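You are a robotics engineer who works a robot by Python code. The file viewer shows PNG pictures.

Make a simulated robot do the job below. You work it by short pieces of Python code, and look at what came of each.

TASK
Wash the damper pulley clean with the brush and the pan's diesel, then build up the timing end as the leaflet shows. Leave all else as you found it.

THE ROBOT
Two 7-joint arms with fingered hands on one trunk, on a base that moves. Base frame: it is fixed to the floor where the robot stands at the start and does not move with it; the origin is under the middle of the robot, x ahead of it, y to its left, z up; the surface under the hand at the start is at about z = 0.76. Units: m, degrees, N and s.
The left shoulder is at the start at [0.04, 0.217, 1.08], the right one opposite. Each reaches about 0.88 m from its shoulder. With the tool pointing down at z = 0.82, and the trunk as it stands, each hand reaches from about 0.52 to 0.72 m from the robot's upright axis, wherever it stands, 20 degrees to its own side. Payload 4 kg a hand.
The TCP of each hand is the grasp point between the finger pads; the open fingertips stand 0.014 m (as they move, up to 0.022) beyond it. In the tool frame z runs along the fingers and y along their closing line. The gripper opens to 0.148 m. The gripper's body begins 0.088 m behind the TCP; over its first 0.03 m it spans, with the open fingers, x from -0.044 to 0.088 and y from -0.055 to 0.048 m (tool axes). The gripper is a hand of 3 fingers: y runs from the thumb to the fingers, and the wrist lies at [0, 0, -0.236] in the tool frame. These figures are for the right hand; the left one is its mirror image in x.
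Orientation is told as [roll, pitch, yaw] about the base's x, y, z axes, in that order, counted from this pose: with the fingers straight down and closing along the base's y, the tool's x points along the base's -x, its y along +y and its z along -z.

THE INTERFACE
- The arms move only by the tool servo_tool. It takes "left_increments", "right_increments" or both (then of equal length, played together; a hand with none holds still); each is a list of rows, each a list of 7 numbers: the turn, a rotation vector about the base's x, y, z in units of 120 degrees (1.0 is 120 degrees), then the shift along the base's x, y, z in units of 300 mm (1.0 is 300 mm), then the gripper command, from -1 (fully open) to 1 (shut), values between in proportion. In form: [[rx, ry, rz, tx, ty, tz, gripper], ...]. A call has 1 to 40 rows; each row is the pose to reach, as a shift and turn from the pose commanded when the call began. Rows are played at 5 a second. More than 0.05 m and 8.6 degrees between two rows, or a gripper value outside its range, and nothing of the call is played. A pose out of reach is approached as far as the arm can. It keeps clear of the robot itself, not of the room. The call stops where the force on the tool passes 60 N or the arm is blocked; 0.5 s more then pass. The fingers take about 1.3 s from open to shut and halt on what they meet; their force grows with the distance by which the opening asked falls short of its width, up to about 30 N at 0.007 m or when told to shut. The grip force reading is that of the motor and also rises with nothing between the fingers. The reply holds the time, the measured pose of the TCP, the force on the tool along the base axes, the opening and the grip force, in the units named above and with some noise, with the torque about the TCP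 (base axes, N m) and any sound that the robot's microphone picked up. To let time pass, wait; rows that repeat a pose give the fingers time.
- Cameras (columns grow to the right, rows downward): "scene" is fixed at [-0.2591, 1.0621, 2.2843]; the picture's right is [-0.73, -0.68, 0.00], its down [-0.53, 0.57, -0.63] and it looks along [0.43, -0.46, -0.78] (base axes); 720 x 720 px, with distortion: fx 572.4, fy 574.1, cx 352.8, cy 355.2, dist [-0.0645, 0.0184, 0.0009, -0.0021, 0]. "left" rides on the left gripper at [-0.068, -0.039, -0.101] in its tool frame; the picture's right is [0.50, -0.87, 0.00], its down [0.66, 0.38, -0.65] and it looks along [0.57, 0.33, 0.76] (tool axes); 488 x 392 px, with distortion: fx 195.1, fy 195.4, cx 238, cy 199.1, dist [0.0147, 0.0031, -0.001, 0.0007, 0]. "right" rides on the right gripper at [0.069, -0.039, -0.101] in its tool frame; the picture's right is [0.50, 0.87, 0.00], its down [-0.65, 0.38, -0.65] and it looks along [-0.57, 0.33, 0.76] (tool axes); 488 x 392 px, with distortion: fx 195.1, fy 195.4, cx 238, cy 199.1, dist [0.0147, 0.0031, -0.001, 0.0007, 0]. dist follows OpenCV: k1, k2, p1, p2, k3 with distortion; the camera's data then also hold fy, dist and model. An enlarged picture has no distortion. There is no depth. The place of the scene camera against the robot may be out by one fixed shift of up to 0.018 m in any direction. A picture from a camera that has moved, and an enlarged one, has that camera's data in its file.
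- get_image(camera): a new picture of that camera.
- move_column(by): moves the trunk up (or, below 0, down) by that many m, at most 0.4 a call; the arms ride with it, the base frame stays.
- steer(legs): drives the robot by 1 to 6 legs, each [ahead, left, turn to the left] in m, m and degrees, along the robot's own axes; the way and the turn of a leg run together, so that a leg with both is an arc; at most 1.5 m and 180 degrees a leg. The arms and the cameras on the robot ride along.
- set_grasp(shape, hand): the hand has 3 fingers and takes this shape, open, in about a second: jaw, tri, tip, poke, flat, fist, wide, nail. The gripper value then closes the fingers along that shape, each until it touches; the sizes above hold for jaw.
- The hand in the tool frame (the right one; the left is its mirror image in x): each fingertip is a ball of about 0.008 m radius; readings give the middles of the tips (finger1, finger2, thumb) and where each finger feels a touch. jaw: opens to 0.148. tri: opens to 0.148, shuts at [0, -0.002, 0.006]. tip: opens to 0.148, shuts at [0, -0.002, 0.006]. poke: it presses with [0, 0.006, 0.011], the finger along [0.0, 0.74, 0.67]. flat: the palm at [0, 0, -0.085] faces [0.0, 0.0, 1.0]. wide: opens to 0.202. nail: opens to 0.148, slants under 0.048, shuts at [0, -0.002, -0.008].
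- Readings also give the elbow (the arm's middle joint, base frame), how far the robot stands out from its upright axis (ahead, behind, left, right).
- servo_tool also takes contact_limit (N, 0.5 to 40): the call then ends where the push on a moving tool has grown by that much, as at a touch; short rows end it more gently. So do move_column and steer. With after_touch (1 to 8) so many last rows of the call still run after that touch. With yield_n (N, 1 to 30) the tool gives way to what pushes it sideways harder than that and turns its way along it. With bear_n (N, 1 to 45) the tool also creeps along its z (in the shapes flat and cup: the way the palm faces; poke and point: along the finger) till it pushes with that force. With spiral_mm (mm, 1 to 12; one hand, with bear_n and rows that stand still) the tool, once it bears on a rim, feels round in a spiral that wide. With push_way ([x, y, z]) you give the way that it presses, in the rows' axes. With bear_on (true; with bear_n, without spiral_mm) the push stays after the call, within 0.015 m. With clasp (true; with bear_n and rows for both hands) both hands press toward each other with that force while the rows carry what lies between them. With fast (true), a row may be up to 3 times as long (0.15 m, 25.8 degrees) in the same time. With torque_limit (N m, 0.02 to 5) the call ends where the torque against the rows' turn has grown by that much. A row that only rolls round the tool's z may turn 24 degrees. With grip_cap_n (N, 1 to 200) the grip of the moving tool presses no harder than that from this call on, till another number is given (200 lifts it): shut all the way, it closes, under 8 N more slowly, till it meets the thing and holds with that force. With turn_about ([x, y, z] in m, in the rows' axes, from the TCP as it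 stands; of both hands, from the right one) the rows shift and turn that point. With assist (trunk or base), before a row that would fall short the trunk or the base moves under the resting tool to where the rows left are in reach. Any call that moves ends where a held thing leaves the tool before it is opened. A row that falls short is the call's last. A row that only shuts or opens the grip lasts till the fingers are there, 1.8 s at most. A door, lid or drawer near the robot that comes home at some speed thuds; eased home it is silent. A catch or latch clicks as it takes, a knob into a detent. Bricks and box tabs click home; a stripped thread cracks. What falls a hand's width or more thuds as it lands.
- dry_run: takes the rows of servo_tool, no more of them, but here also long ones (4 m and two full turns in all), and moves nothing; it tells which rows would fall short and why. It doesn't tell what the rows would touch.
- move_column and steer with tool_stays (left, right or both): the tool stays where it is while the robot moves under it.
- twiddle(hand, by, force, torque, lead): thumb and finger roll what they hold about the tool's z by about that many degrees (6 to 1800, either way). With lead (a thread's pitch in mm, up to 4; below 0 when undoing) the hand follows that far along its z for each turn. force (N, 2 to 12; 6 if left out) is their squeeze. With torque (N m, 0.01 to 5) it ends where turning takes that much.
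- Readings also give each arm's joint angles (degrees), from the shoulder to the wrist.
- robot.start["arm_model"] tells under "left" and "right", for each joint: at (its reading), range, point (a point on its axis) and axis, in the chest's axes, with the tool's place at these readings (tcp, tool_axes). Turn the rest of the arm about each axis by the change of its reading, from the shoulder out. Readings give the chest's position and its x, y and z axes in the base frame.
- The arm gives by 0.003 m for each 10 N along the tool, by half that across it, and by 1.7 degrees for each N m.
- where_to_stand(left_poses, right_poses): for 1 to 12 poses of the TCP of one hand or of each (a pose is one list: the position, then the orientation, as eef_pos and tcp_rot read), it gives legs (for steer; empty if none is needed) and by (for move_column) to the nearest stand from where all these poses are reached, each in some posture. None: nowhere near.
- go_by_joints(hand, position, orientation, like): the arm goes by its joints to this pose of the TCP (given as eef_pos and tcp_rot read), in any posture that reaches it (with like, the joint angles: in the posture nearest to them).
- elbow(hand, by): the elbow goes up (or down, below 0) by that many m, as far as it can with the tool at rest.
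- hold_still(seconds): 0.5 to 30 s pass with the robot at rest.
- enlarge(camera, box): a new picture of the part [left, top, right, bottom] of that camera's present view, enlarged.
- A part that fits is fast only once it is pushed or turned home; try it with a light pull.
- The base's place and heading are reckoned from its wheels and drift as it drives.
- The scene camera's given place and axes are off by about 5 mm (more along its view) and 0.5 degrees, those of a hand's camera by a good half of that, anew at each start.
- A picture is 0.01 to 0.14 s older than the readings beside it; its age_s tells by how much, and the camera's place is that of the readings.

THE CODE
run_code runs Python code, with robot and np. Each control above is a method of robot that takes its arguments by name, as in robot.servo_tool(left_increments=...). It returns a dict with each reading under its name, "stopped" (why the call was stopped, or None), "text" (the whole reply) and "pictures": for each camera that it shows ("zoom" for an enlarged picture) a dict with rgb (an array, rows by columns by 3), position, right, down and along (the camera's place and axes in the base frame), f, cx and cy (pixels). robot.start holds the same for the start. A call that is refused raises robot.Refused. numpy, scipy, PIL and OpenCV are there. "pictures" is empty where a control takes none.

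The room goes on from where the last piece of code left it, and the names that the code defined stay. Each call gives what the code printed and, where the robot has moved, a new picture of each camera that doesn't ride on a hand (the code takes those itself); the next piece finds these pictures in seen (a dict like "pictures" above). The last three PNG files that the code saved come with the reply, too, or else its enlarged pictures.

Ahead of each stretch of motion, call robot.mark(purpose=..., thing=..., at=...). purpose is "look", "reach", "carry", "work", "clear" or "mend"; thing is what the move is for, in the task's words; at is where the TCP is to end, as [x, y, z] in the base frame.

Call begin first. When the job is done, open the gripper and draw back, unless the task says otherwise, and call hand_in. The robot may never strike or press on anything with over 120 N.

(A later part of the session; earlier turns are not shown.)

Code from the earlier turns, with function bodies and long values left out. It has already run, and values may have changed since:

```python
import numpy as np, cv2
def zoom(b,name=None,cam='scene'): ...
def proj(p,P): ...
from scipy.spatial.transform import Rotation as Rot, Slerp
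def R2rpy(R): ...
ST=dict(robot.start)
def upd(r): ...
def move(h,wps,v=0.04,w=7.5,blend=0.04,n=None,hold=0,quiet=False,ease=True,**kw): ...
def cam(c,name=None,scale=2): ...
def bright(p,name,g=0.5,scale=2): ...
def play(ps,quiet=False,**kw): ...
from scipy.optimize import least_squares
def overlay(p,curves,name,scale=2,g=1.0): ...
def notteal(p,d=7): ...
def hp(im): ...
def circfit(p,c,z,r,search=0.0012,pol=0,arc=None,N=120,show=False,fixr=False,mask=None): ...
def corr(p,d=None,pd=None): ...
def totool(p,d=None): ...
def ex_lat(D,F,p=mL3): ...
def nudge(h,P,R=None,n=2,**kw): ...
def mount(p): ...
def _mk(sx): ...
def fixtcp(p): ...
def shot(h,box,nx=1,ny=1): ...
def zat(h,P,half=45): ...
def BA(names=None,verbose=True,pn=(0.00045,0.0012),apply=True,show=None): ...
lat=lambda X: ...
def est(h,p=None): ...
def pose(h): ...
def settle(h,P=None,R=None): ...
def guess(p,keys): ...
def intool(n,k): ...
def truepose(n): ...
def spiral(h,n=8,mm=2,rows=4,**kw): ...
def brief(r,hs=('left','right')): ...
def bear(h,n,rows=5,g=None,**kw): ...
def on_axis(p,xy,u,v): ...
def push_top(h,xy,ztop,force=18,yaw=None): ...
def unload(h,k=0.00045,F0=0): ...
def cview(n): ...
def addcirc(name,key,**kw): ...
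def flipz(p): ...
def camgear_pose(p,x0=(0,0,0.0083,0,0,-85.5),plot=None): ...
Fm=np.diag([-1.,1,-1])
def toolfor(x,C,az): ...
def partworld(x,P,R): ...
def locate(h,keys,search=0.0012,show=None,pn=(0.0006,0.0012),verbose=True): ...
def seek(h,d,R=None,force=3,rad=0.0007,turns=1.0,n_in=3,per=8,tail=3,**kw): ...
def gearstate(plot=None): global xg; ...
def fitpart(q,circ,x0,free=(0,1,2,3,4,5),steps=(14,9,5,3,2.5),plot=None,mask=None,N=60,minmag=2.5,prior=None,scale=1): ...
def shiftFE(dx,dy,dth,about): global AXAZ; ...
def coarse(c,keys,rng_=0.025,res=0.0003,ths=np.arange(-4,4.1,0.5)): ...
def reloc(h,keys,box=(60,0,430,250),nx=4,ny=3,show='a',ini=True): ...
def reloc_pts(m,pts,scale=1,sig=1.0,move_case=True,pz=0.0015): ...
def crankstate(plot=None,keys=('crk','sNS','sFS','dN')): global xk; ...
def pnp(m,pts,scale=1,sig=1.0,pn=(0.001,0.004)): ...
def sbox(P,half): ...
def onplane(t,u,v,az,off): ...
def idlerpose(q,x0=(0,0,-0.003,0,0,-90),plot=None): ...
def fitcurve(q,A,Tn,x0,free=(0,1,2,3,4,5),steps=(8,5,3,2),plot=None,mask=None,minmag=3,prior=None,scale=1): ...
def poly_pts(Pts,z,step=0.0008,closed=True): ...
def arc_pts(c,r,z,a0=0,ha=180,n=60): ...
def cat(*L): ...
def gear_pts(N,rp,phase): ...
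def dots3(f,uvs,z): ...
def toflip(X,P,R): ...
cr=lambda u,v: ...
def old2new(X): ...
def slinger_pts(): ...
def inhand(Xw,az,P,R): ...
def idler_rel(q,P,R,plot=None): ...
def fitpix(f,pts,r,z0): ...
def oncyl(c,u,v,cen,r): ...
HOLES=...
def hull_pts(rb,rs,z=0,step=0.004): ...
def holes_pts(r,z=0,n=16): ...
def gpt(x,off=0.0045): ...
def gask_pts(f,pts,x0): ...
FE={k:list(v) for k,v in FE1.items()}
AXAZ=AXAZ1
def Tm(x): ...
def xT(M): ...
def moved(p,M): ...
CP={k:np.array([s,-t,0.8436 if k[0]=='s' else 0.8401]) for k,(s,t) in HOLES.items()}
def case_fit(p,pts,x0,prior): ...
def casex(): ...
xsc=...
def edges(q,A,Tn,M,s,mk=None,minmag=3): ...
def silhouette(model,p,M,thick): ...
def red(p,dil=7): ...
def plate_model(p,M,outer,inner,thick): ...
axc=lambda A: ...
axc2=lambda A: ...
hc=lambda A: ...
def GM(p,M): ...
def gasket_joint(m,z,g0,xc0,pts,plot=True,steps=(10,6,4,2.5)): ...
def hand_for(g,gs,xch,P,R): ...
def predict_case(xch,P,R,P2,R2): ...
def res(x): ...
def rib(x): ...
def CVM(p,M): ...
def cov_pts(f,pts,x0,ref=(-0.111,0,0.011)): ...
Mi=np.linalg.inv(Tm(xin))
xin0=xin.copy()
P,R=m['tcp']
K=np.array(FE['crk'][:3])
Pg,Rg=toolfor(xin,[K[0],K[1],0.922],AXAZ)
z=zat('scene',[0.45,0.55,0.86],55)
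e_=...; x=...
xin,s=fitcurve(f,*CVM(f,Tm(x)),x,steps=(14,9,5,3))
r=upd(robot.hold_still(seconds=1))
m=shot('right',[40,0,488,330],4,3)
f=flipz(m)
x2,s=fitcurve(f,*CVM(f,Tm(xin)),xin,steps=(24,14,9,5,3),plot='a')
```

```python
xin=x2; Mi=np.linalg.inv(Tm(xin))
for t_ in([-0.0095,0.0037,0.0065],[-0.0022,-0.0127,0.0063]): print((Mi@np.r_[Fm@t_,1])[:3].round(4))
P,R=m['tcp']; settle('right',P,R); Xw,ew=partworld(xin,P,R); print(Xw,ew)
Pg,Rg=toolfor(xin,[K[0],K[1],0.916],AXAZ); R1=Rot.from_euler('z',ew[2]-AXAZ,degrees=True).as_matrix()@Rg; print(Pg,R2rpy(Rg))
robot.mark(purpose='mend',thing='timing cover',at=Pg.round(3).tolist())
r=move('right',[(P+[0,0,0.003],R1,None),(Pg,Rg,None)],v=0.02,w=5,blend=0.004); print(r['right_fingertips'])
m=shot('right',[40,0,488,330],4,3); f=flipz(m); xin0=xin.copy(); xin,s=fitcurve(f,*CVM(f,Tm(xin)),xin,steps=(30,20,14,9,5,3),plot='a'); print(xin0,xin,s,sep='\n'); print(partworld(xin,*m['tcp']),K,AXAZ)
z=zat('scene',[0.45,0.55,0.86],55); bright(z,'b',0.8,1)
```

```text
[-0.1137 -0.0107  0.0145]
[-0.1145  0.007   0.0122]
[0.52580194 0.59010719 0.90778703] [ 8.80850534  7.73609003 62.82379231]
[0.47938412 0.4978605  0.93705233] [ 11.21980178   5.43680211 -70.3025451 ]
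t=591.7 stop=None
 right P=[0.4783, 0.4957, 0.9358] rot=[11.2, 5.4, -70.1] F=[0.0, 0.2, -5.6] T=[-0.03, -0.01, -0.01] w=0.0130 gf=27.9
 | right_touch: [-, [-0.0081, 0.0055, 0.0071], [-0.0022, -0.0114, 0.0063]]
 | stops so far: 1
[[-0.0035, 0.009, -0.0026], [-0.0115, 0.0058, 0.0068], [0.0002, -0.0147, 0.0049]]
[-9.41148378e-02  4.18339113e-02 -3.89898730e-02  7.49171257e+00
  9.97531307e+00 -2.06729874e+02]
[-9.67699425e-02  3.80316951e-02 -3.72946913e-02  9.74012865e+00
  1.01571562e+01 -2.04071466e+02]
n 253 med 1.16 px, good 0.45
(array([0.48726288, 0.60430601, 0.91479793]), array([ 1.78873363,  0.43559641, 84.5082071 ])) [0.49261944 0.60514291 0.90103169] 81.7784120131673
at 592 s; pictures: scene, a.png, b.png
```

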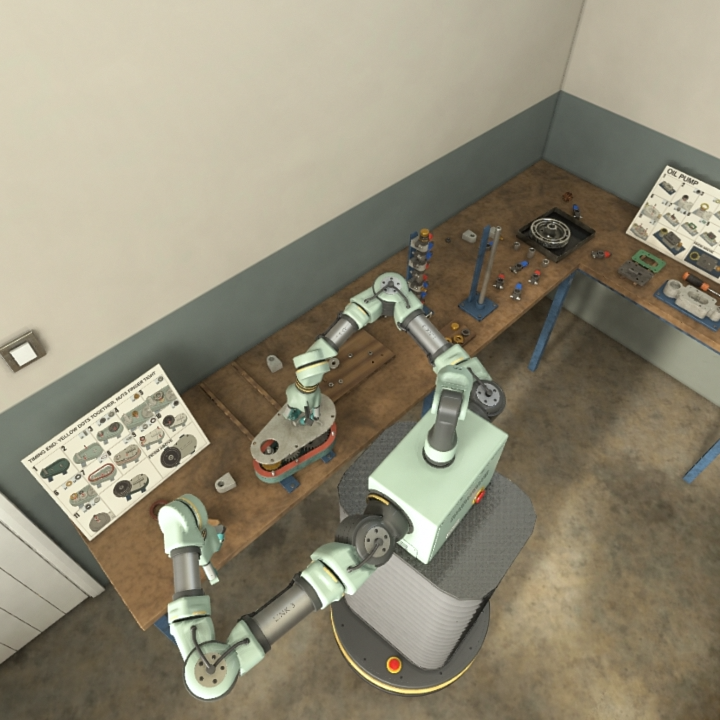

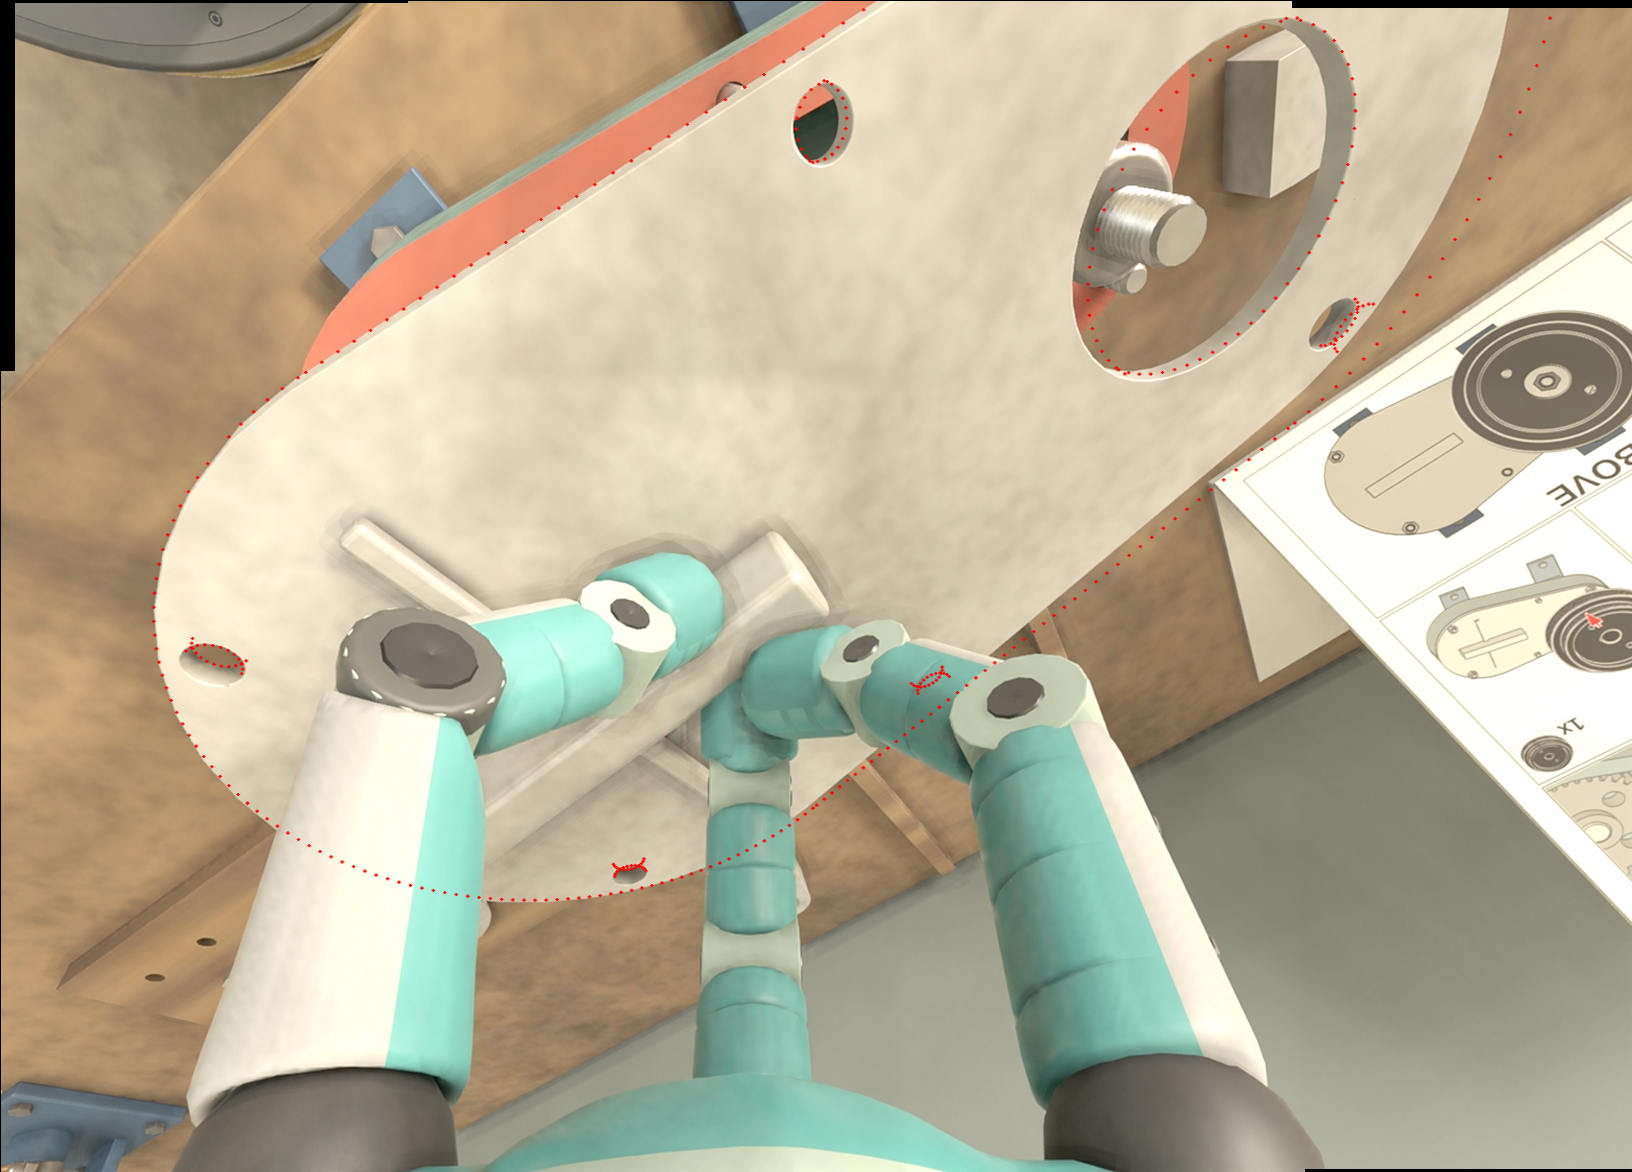

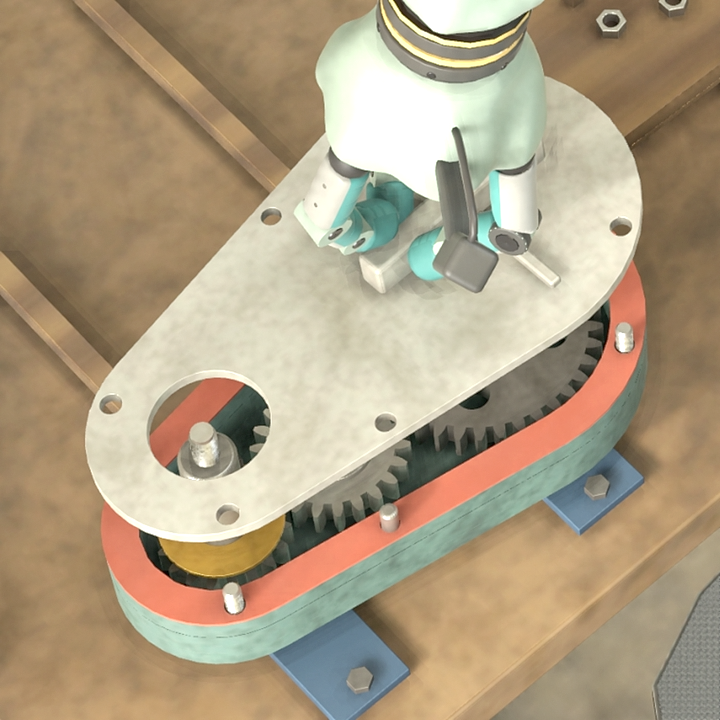

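```python
x,e_=cov_pts(f,[((-0.0516,0.0536,0),(823,123)),((0.022,-0.038,0),(1333,325)),((-0.1867,0.0565,0),(212,664)),((-0.1867,-0.0565,0),(629,874))],xin); 
xin,s=fitcurve(f,*CVM(f,Tm(x)),x,steps=(14,9,5,3)); print(xin,s); P,R=m['tcp']; print(partworld(xin,P,R))
Mi=np.linalg.inv(Tm(xin))
for t_ in([-0.0081,0.0055,0.0071],[-0.0022,-0.0114,0.0063]): print((Mi@np.r_[Fm@t_,1])[:3].round(4))
kk=circfit(corr(m),K,0.901,0.005,0.003); print(kk)
# anticipate a little more creep about the pinch
xa=xin.copy(); xa[3:]+=0.4*(xin[3:]-xin0[3:]); ref=np.array([-0.114,0,0.012,1]); xa[:3]+=((Tm(xin)-Tm(xa))@ref)[:3]
settle('right',P,R); Pg,Rg=toolfor(xa,[K[0],K[1],0.853],AXAZ); print(Pg,R2rpy(Rg))
r=move('right',[(Pg+[0,0,0.045],Rg,None),(Pg,Rg,None)],v=0.014,w=3,blend=0.006); print(r['right_fingertips'])
m=shot('right',[40,0,488,330],4,3); f=flipz(m); xin0=xin.copy(); xin,s=fitcurve(f,*CVM(f,Tm(xa)),xa,steps=(30,20,14,9,5,3),plot='a'); print(xin0,xin,s,sep='\n'); print(partworld(xin,*m['tcp']),K,AXAZ)
z=zat('scene',[0.45,0.55,0.84],50); bright(z,'b',0.8,1)
```

```text
[-9.59490723e-02  3.72839878e-02 -4.23870896e-02  9.82280896e+00
  1.17040851e+01 -2.03941044e+02] n 296 med 0.31 px, good 0.79
(array([0.48761859, 0.60409158, 0.90960246]), array([ 1.84483165,  1.98534701, 84.4206677 ]))
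[-0.1129 -0.0108  0.0147]
[-0.1145  0.0068  0.0121]
(array([0.4915796 , 0.60405814, 0.901     ]), np.float64(0.004878811896516963), 0.87)
[0.47818605 0.49664602 0.87425969] [ 14.81622167   7.00651935 -73.31258502]
t=593.5 stop=None
 right P=[0.4792, 0.4978, 0.8741] rot=[14.6, 7.1, -73.3] F=[-0.9, 0.7, -4.7] T=[0.0, 0.01, 0.0] w=0.0129 gf=27.7
 | right_touch: [-, [-0.0074, 0.0054, 0.0059], [-0.0016, -0.0099, 0.0062]]
 | stops so far: 1
[[-0.0035, 0.009, -0.0026], [-0.0115, 0.0058, 0.0068], [-0.0006, -0.0139, 0.005]]
[-9.59490723e-02  3.72839878e-02 -4.23870896e-02  9.82280896e+00
  1.17040851e+01 -2.03941044e+02]
[-9.59188485e-02  3.46098107e-02 -4.60919866e-02  1.03569325e+01
  1.36184890e+01 -2.02548859e+02]
n 289 med 0.42 px, good 0.76
(array([0.49192236, 0.60585408, 0.84894809]), array([-0.14310699,  1.19876834, 81.92256662])) [0.49261944 0.60514291 0.90103169] 81.7784120131673
at 593 s; pictures: scene, a.png, b.png
```

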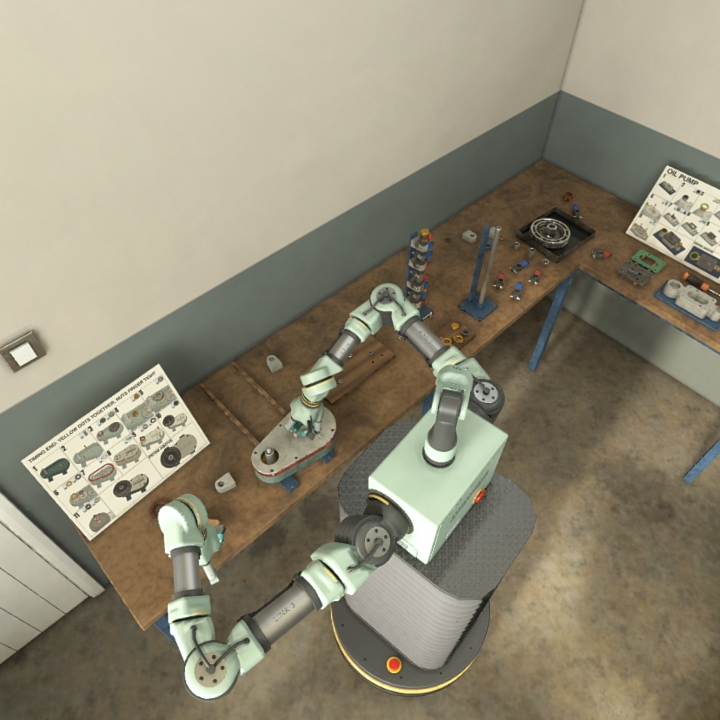

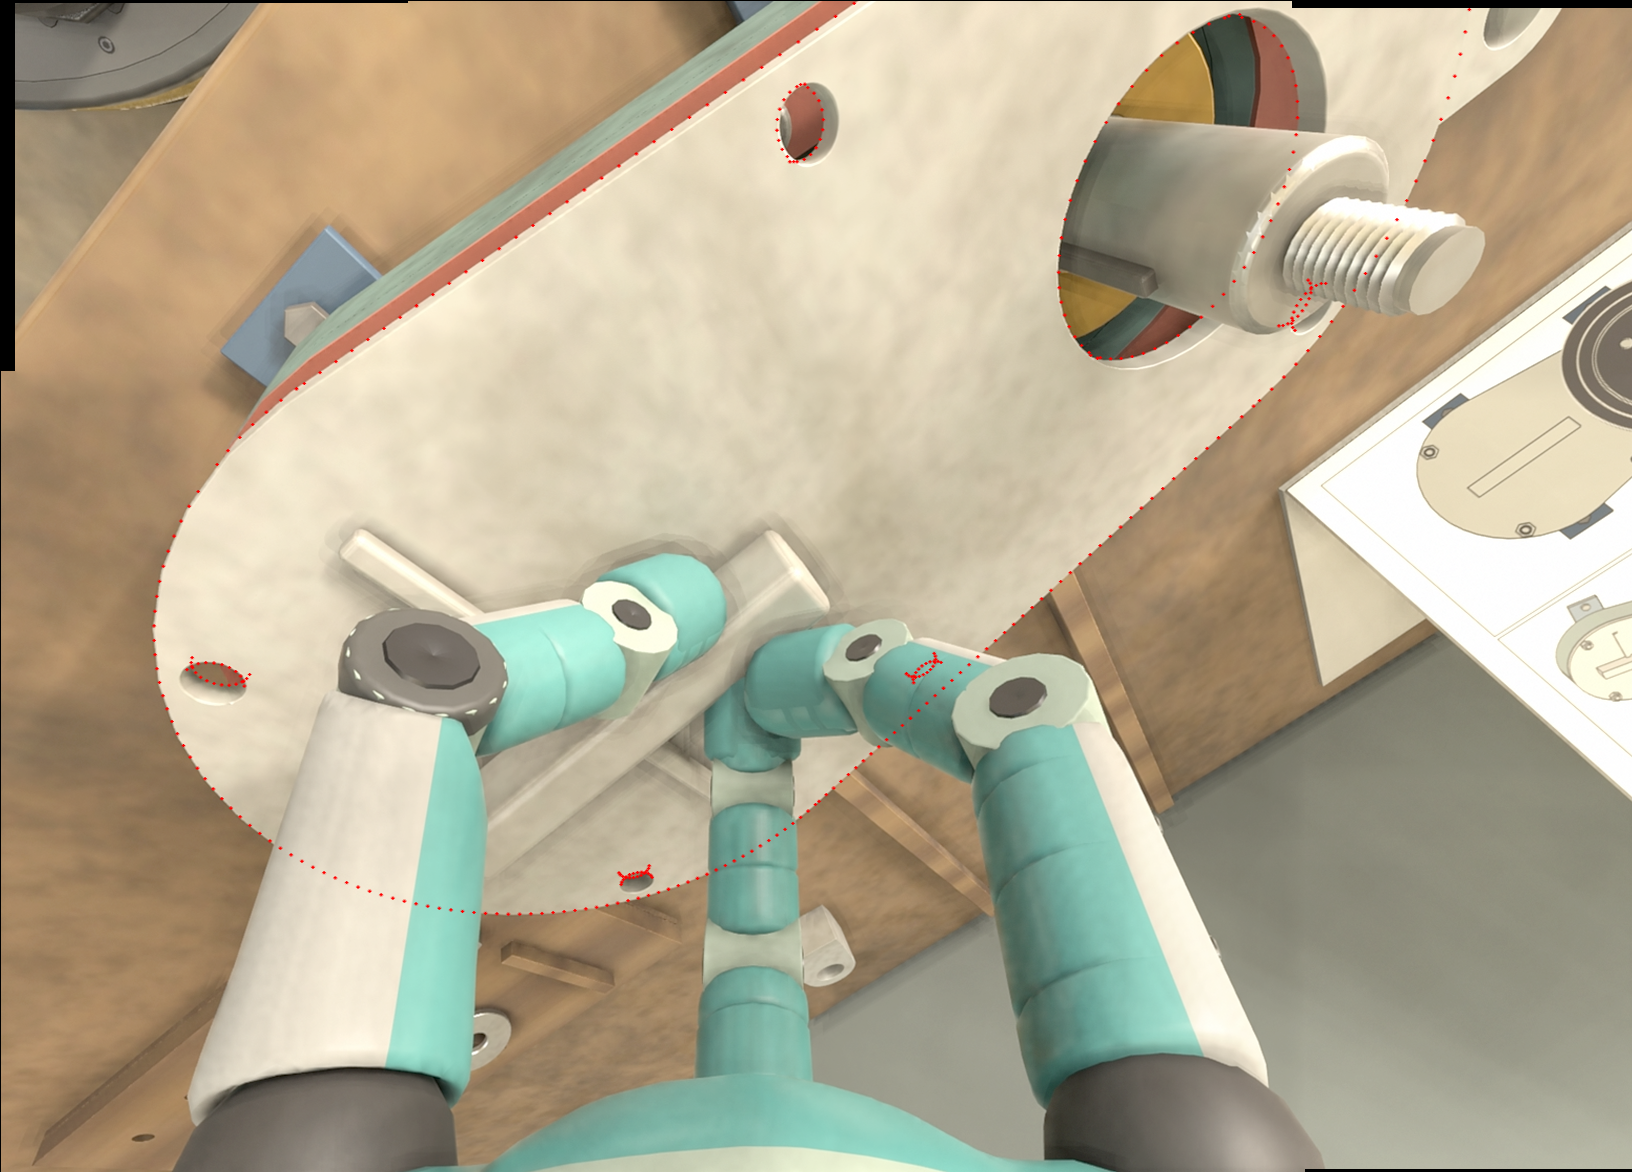

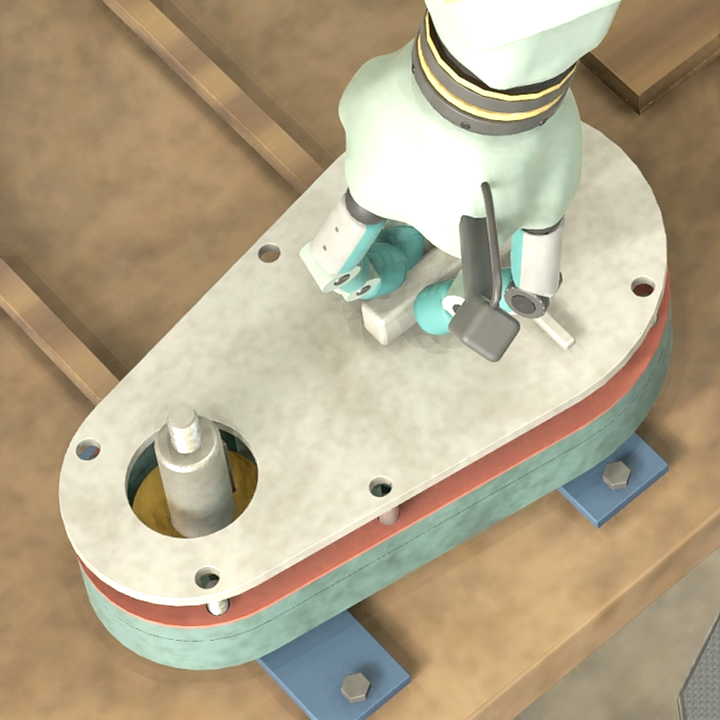

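```python
def cover_joint(m,z,g0,xc0,pts,plot=True,steps=(10,6,4,2.5),zprior=0.0015):
    f=flipz(m); P,R=m['tcp']; xr=inhand(casex()[:3],AXAZ,P,R); g=np.array(g0,float); xc=np.array(xc0,float); Ms=Tm(xsc); mf=notteal(f,9); mz=notteal(z,5)
    for s in steps:
        Mh=Tm(xc)@Tm(g); Mz=Ms@Tm(g); o1=edges(f,*CVM(f,Mh),Mh,max(2.5,s*0.6),mf,6); o2=edges(z,*CVM(z,Mz),Mz,s,None,8)
        def res(y):
            g_,xc_=y[:6],y[6:]; Mh=Tm(xc_)@Tm(g_); Mz=Ms@Tm(g_); Mc=Tm(xc_)
            return np.r_[((proj(f,o1[0]@Mh[:3,:3].T+Mh[:3,3])-o1[1])*o1[2]).sum(1)*0.5,((proj(z,o2[0]@Mz[:3,:3].T+Mz[:3,3])-o2[1])*o2[2]).sum(1),np.ravel([np.ravel(proj(f,Mc[:3,:3]@CP[k]+Mc[:3,3]))-u for k,u in pts.items()])*0.3,(xc_[3:5]-xr[3:5])/0.3,(xc_[:3]-xr[:3])/0.003]
        def loss(zq):
            n=len(o1[0])+len(o2[0]); rho=np.empty((3,len(zq))); rho[0]=np.log1p(zq); rho[1]=1/(1+zq); rho[2]=-1/(1+zq)**2; rho[0,n:]=8*zq[n:]; rho[1,n:]=8; rho[2,n:]=0; return rho
        y=least_squares(res,np.r_[g,xc],loss=loss,x_scale=([1e-3]*3+[1]*3)*2).x; g,xc=y[:6],y[6:]
    e=res(y); n1=len(o1[0]); n2=len(o2[0]); print('hand',n1,np.median(np.abs(e[:n1]*2)).round(2),'scene',n2,np.median(np.abs(e[n1:n1+n2])).round(2),e[n1+n2:].round(1))
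    if plot: Mz=Ms@Tm(g); overlay(z,[CVM(z,Mz)[0]@Mz[:3,:3].T+Mz[:3,3]],'b',scale=1.5,g=0.8)
    print('cover in case',g.round(4),'hole offsets mm',{k:((Tm(g)@np.r_[s,-t,0,1])[:3]-[s,-t,0]).__mul__(1e3).round(1).tolist() for k,(s,t) in HOLES.items()})
    return g,xc
P,R=m['tcp']; xr=inhand(casex()[:3],AXAZ,P,R); print(np.ravel(proj(f,(Tm(xr)@np.r_[CP['crk'],1])[:3])))
kk=circfit(corr(m),K,0.901,0.005,0.003); print(kk)
g0=xT(np.linalg.inv(Tm(xr))@Tm(xin)); print(g0.round(4))
zs_=moved(z,Tm(xsc)); gs_=least_squares(lambda y:np.ravel([np.ravel(proj(zs_,(Tm(np.r_[y[:3],g0[3:5],y[3]])@[HOLES[k][0],-HOLES[k][1],0,1])[:3]))-u for k,u in {'sFS':(88,449),'sNS':(207,578),'dN':(380,487),'sNB':(643,287),'dF':(269,253)}.items()]).tolist()+[(y[2]-0.0235)/0.002],[0,0,0.022,0],x_scale=[1e-3]*3+[1]).x; print(gs_)
g1=np.r_[gs_[:3],g0[3:5],gs_[3]]
g,xch=cover_joint(m,z,g1,xT(Tm(xin)@np.linalg.inv(Tm(g1))),{'crk':(1447,271)})
```

```text
[1478.23781421  281.34994344]
(array([0.49648781, 0.60457652, 0.901     ]), np.float64(0.005485921917879628), 0.28)
[ 6.0000e-04  8.0000e-04  2.1200e-02 -1.4310e-01  1.1988e+00  1.4420e-01]
[ 0.00139886 -0.00101089  0.02484316 -0.52014066]
hand 277 0.5 scene 405 0.27 [-0.2 -0.2  1.3 -0.7  0.1 -0.9 -0.9]
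cover in case [ 1.5000e-03 -1.1000e-03  2.4500e-02 -5.8200e-01  1.3782e+00 -3.8860e-01] hole offsets mm {'sFB': [1.1, 0.2, 29.6], 'sNB': [1.9, 0.2, 28.4], 'dF': [1.1, -0.5, 27.2], 'dN': [1.8, -0.7, 25.2], 'sFS': [1.2, -1.2, 24.4], 'sNS': [1.7, -1.2, 23.6]}
at 593 s; pictures: b.png
```

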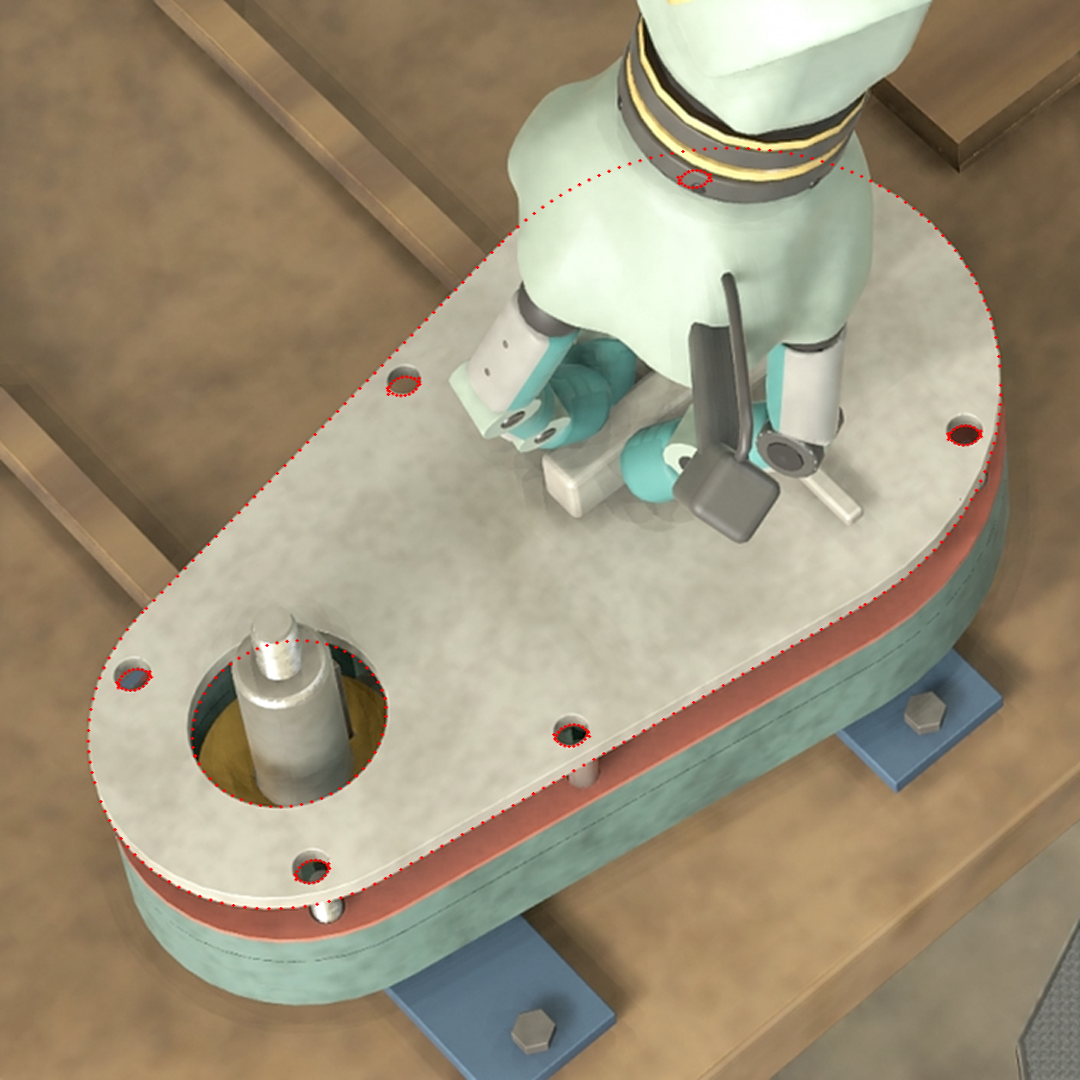

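```python
P,R=m['tcp']; settle('right',P,R)
ga=g.copy(); ga[3:]+=[0.2,0.75,0.55]; ref=np.array([-0.114,0,0.012,1]); ga[:3]+=((Tm(g)-Tm(ga))@ref)[:3]
P1,R1=hand_for(ga,np.array([0,0,0.0225,0,0,0]),xch,P,R); print(P1-P,R2rpy(R1))
robot.mark(purpose='carry',thing='timing cover',at=(P1-[0,0,0.016]).round(3).tolist())
r=play({'right':[(P1+[0,0,0.002],R1,1.0),(P1,R1,1.0)]+[(P1-[0,0,0.0035*k],R1,1.0) for k in range(1,5)]},contact_limit=9)
m=shot('right',[40,0,488,330],4,3); bright(m,'a',0.8,1)
z=zat('scene',[0.45,0.55,0.84],50); bright(z,'b',0.8,1.5)
```

```text
[-0.00040219 -0.00208424 -0.00460335] [ 15.08314272   9.28356845 -73.34591653]
t=595.3 stop=stopped in row 6 (right hand): the force on the tool passed its limit at 83 N (the readings are from after the stop); the commanded pose is now the measured one
 right P=[0.478, 0.4957, 0.8655] rot=[15.7, 9.3, -73.1] F=[-0.3, 0.9, -0.1] T=[0.0, -0.02, -0.03] w=0.0124 gf=27.8
 | stops so far: 2, the hardest at 83 N
at 596 s; hardest force stop 83 N; pictures: scene, a.png, b.png
```

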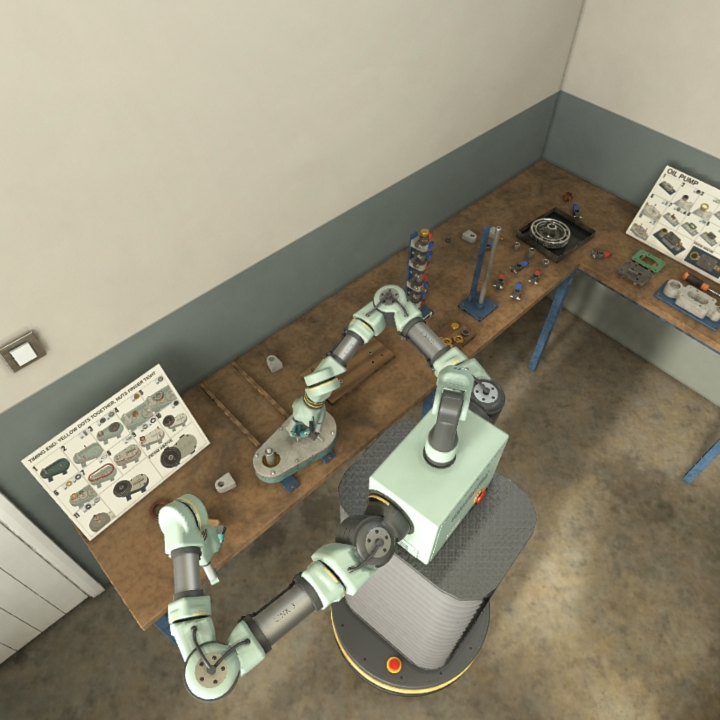

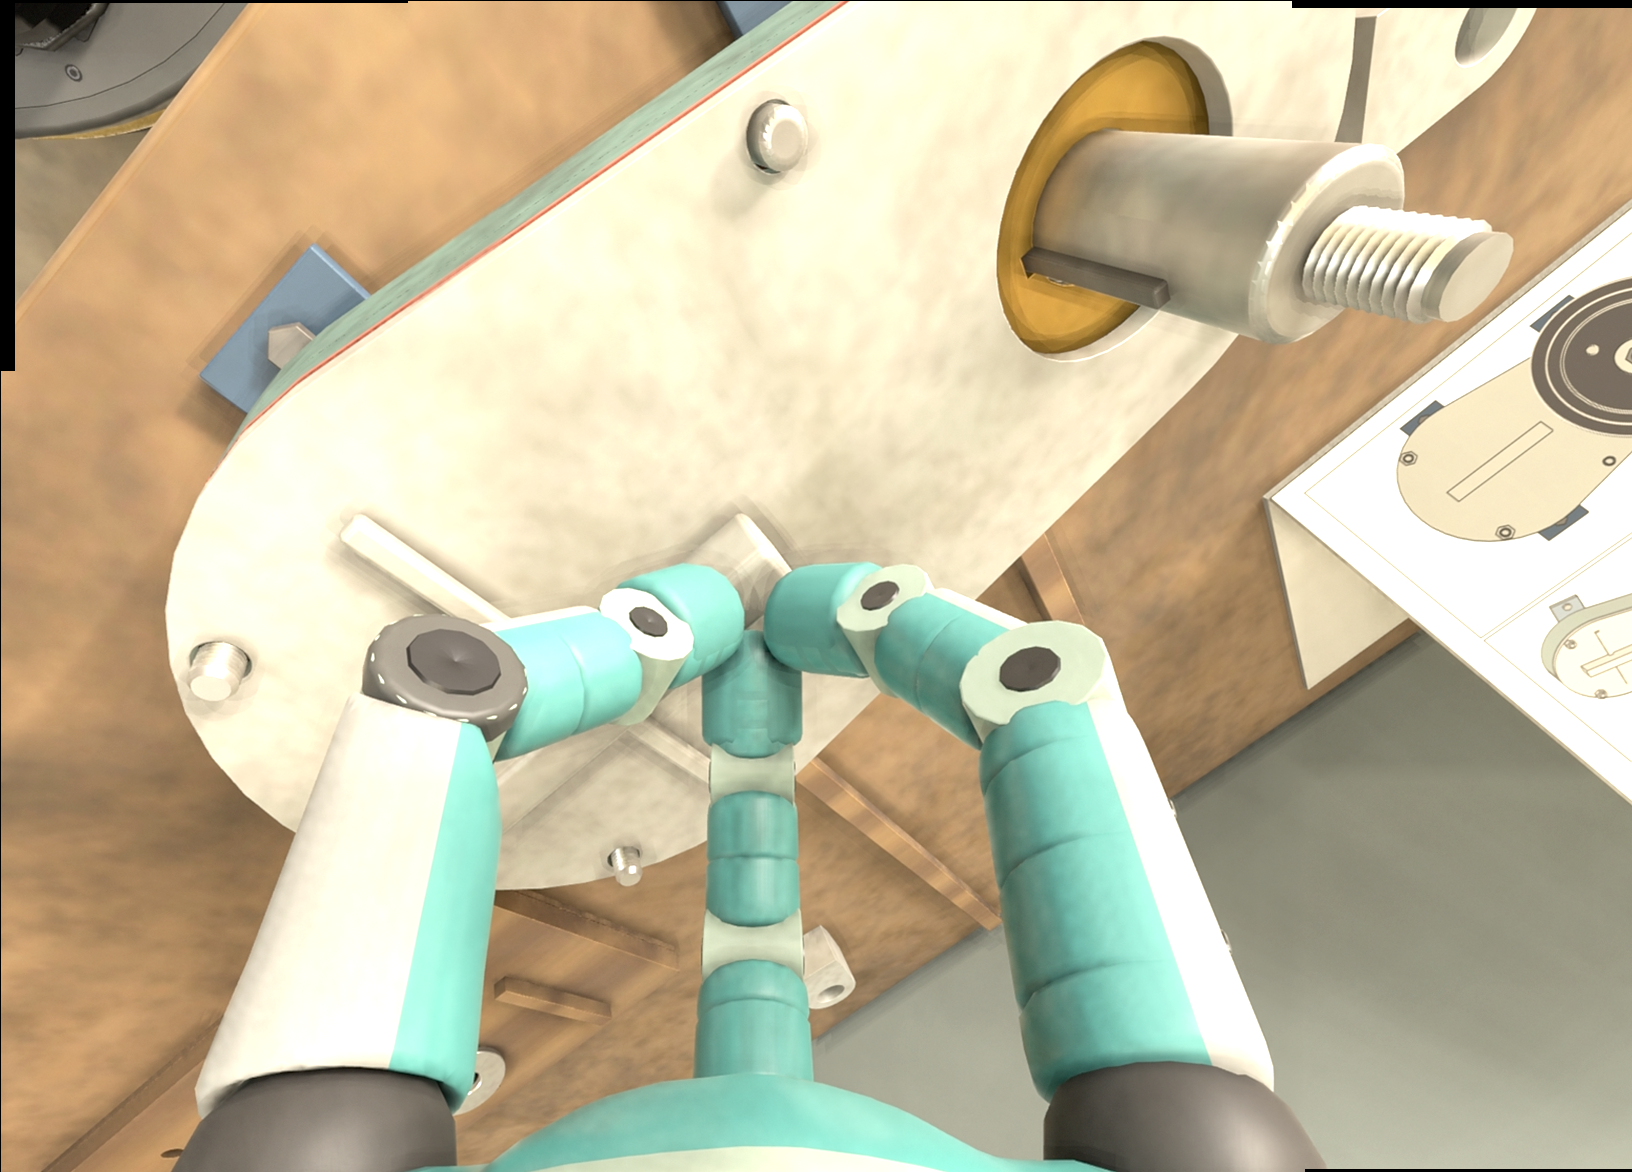

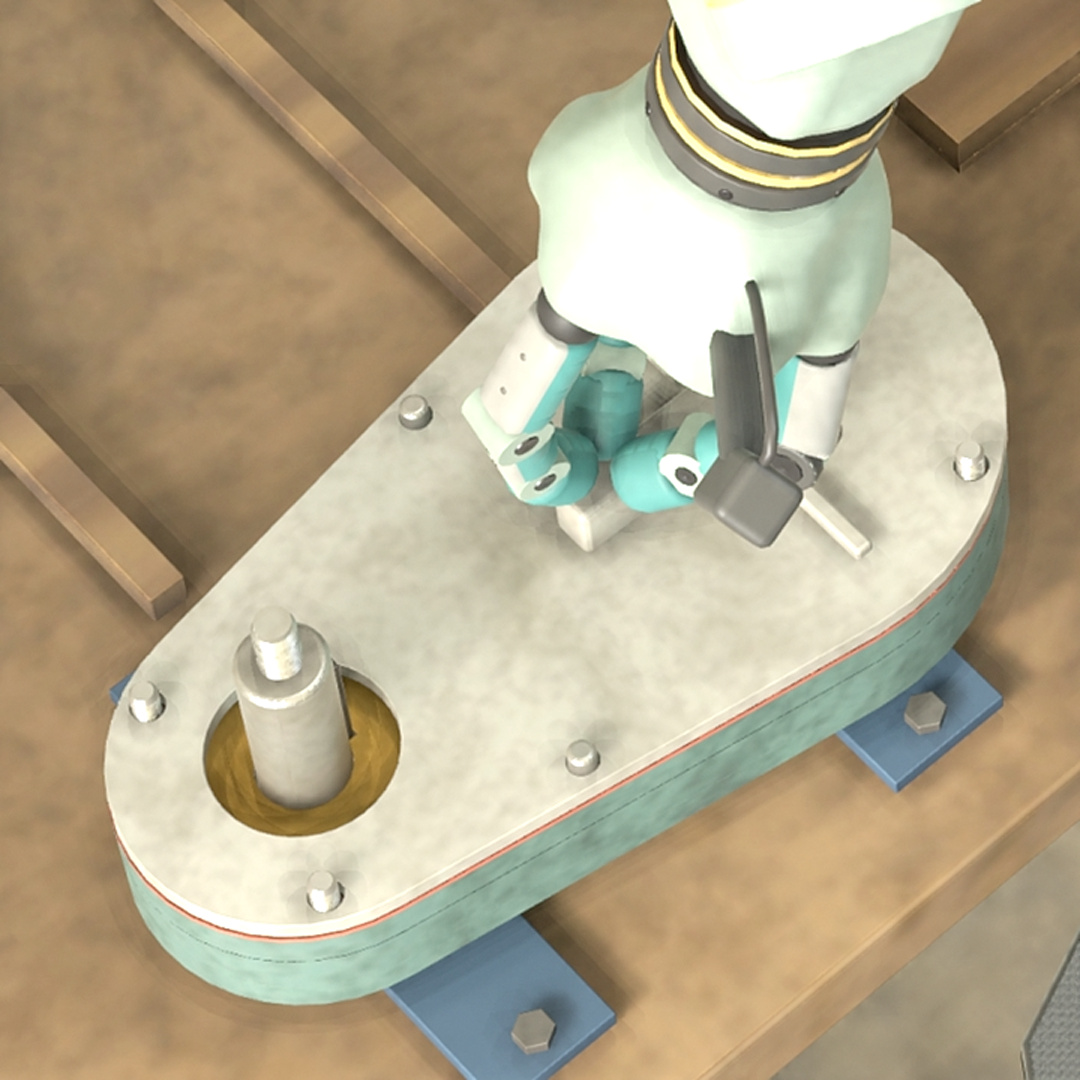

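```python
p=cam('scene','sc',1.5); q=cam('right'); bright(q,'r',0.7); l=cam('left'); bright(l,'l',0.7)
```

```text
at 596 s; pictures: sc.png, r.png, l.png
```

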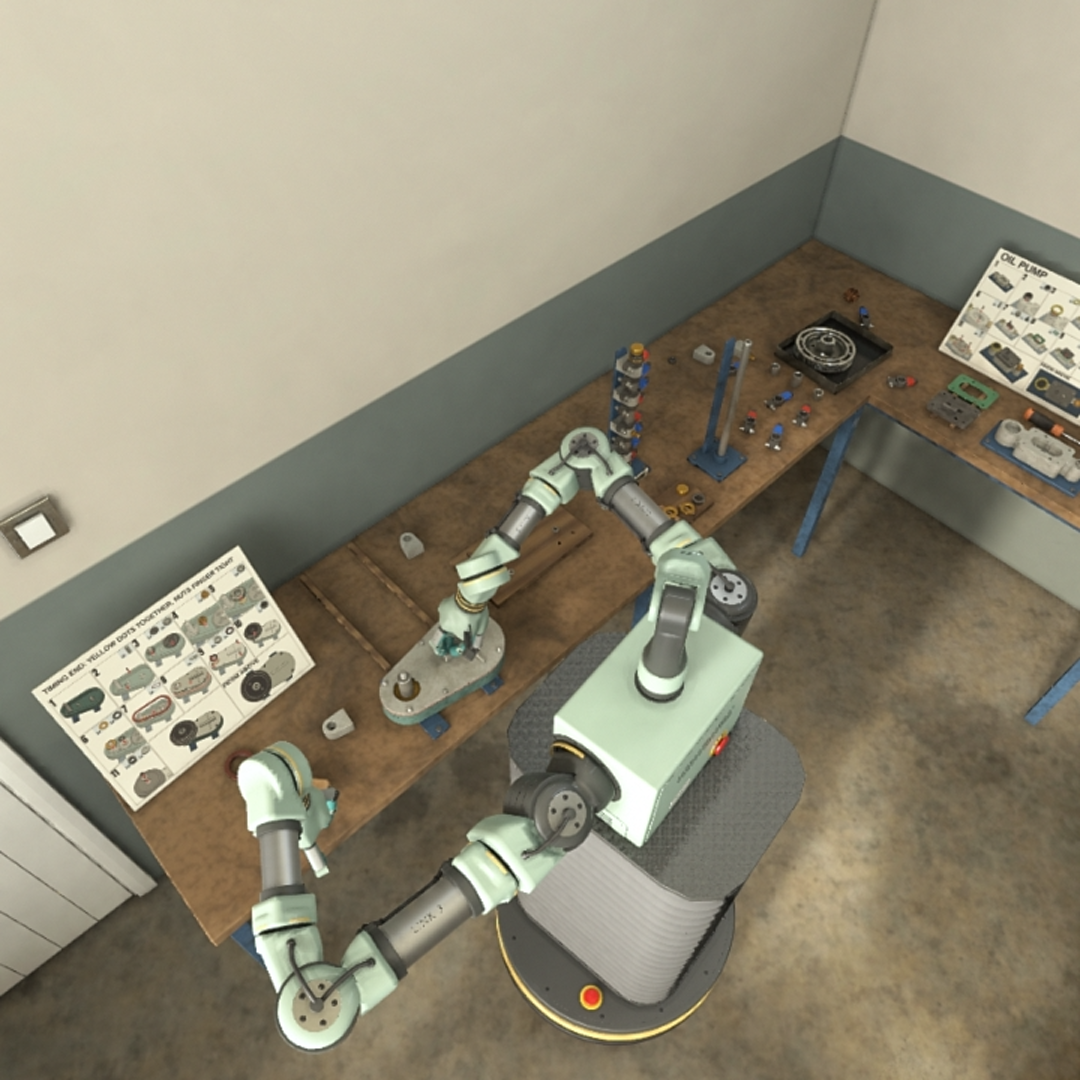

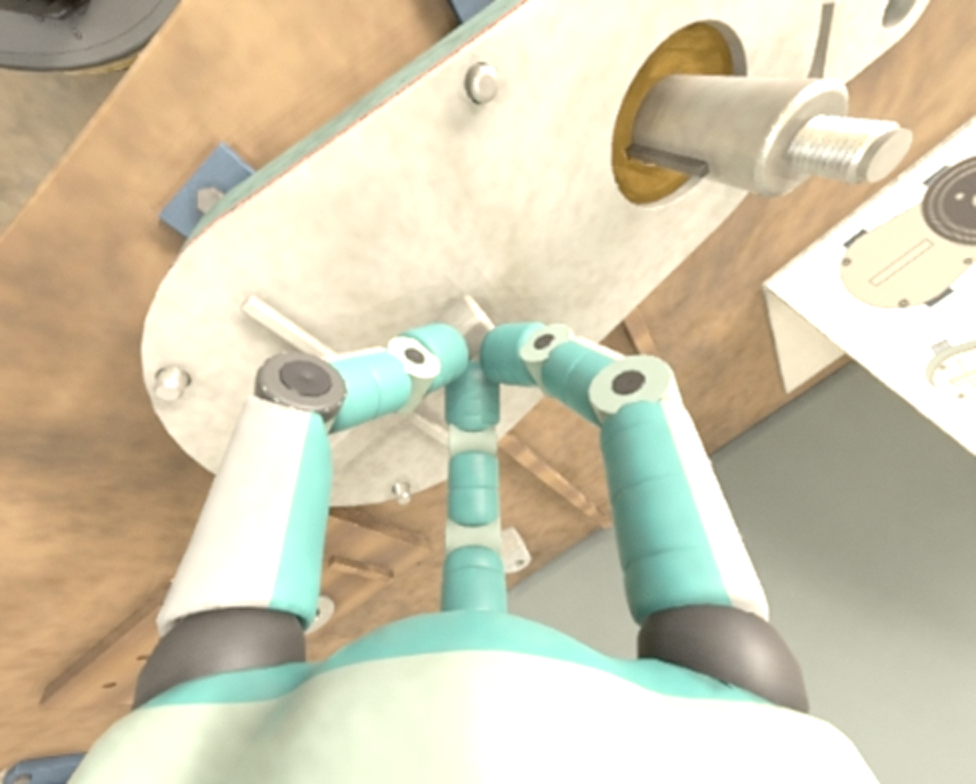

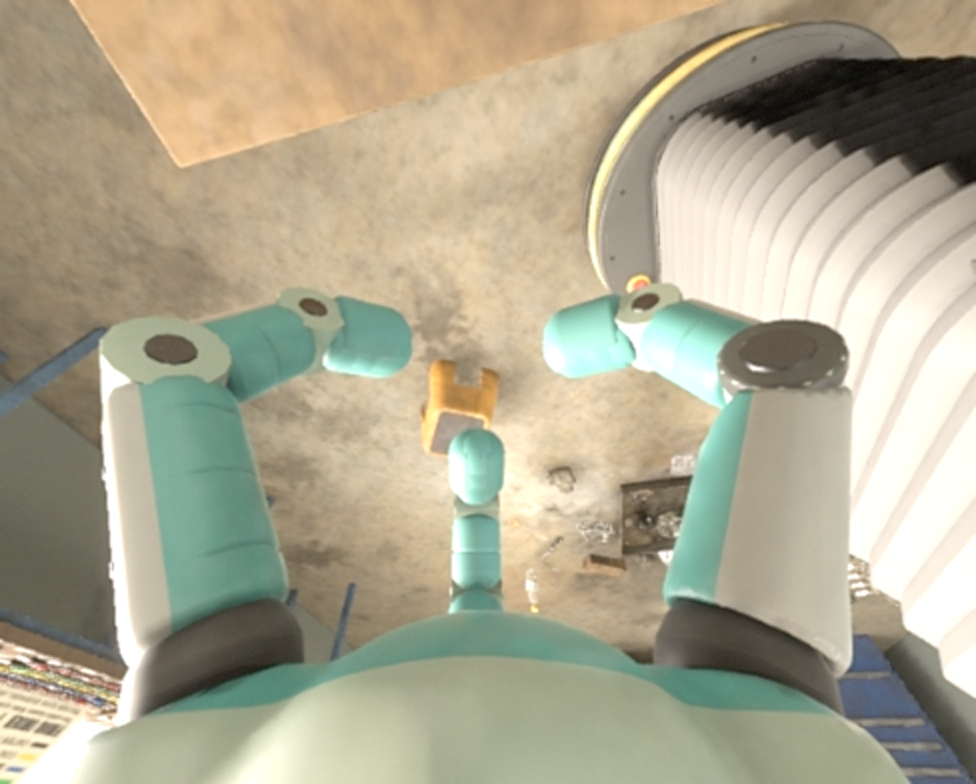

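```python
z1=zoom([20,420,150,550],'lf1'); z2=zoom([100,360,220,480],'lf2'); z3=zoom([240,325,400,485],'cs')
print({k:(v if not hasattr(v,'shape') else v.shape) for k,v in ST.items() if k.startswith('right') or k.startswith('base') or k.startswith('chest')})
```

```text
{'right_eef_pos': [0.478, 0.4957, 0.8655], 'right_tcp_rot': [15.7, 9.3, -73.1], 'right_ft_force': [-0.3, 0.9, -0.1], 'right_ft_torque': [0.0, -0.02, -0.03], 'right_gripper_width': 0.0124, 'right_gripper_force': 27.8, 'right_shape': 'jaw', 'right_fingertips': [[0.0, 0.0047, -0.0013], [-0.0025, 0.0007, 0.0029], [0.0001, -0.0045, -0.0006]], 'right_joint angles': [94.4, 21.4, -107.2, 114.8, -127.8, 72.7, -118.5], 'right_elbow': [0.4025, 0.1745, 1.1706], 'chest position': [0.0239, 0.5068, 1.1497], 'chest axes': [[0.9997, -0.0227, -0.004], [0.0227, 0.9997, -0.0015], [0.004, 0.0015, 1.0]], 'right_mean force': [-0.03, -0.24, -5.68], "right joints allow a turn about the tool's z of": [330.0, -80.0], 'right_touch': [None, [-0.0074, 0.0054, 0.0059], [-0.0016, -0.0099, 0.0062]]}
at 596 s; pictures: lf1.png, lf2.png, cs.png
```

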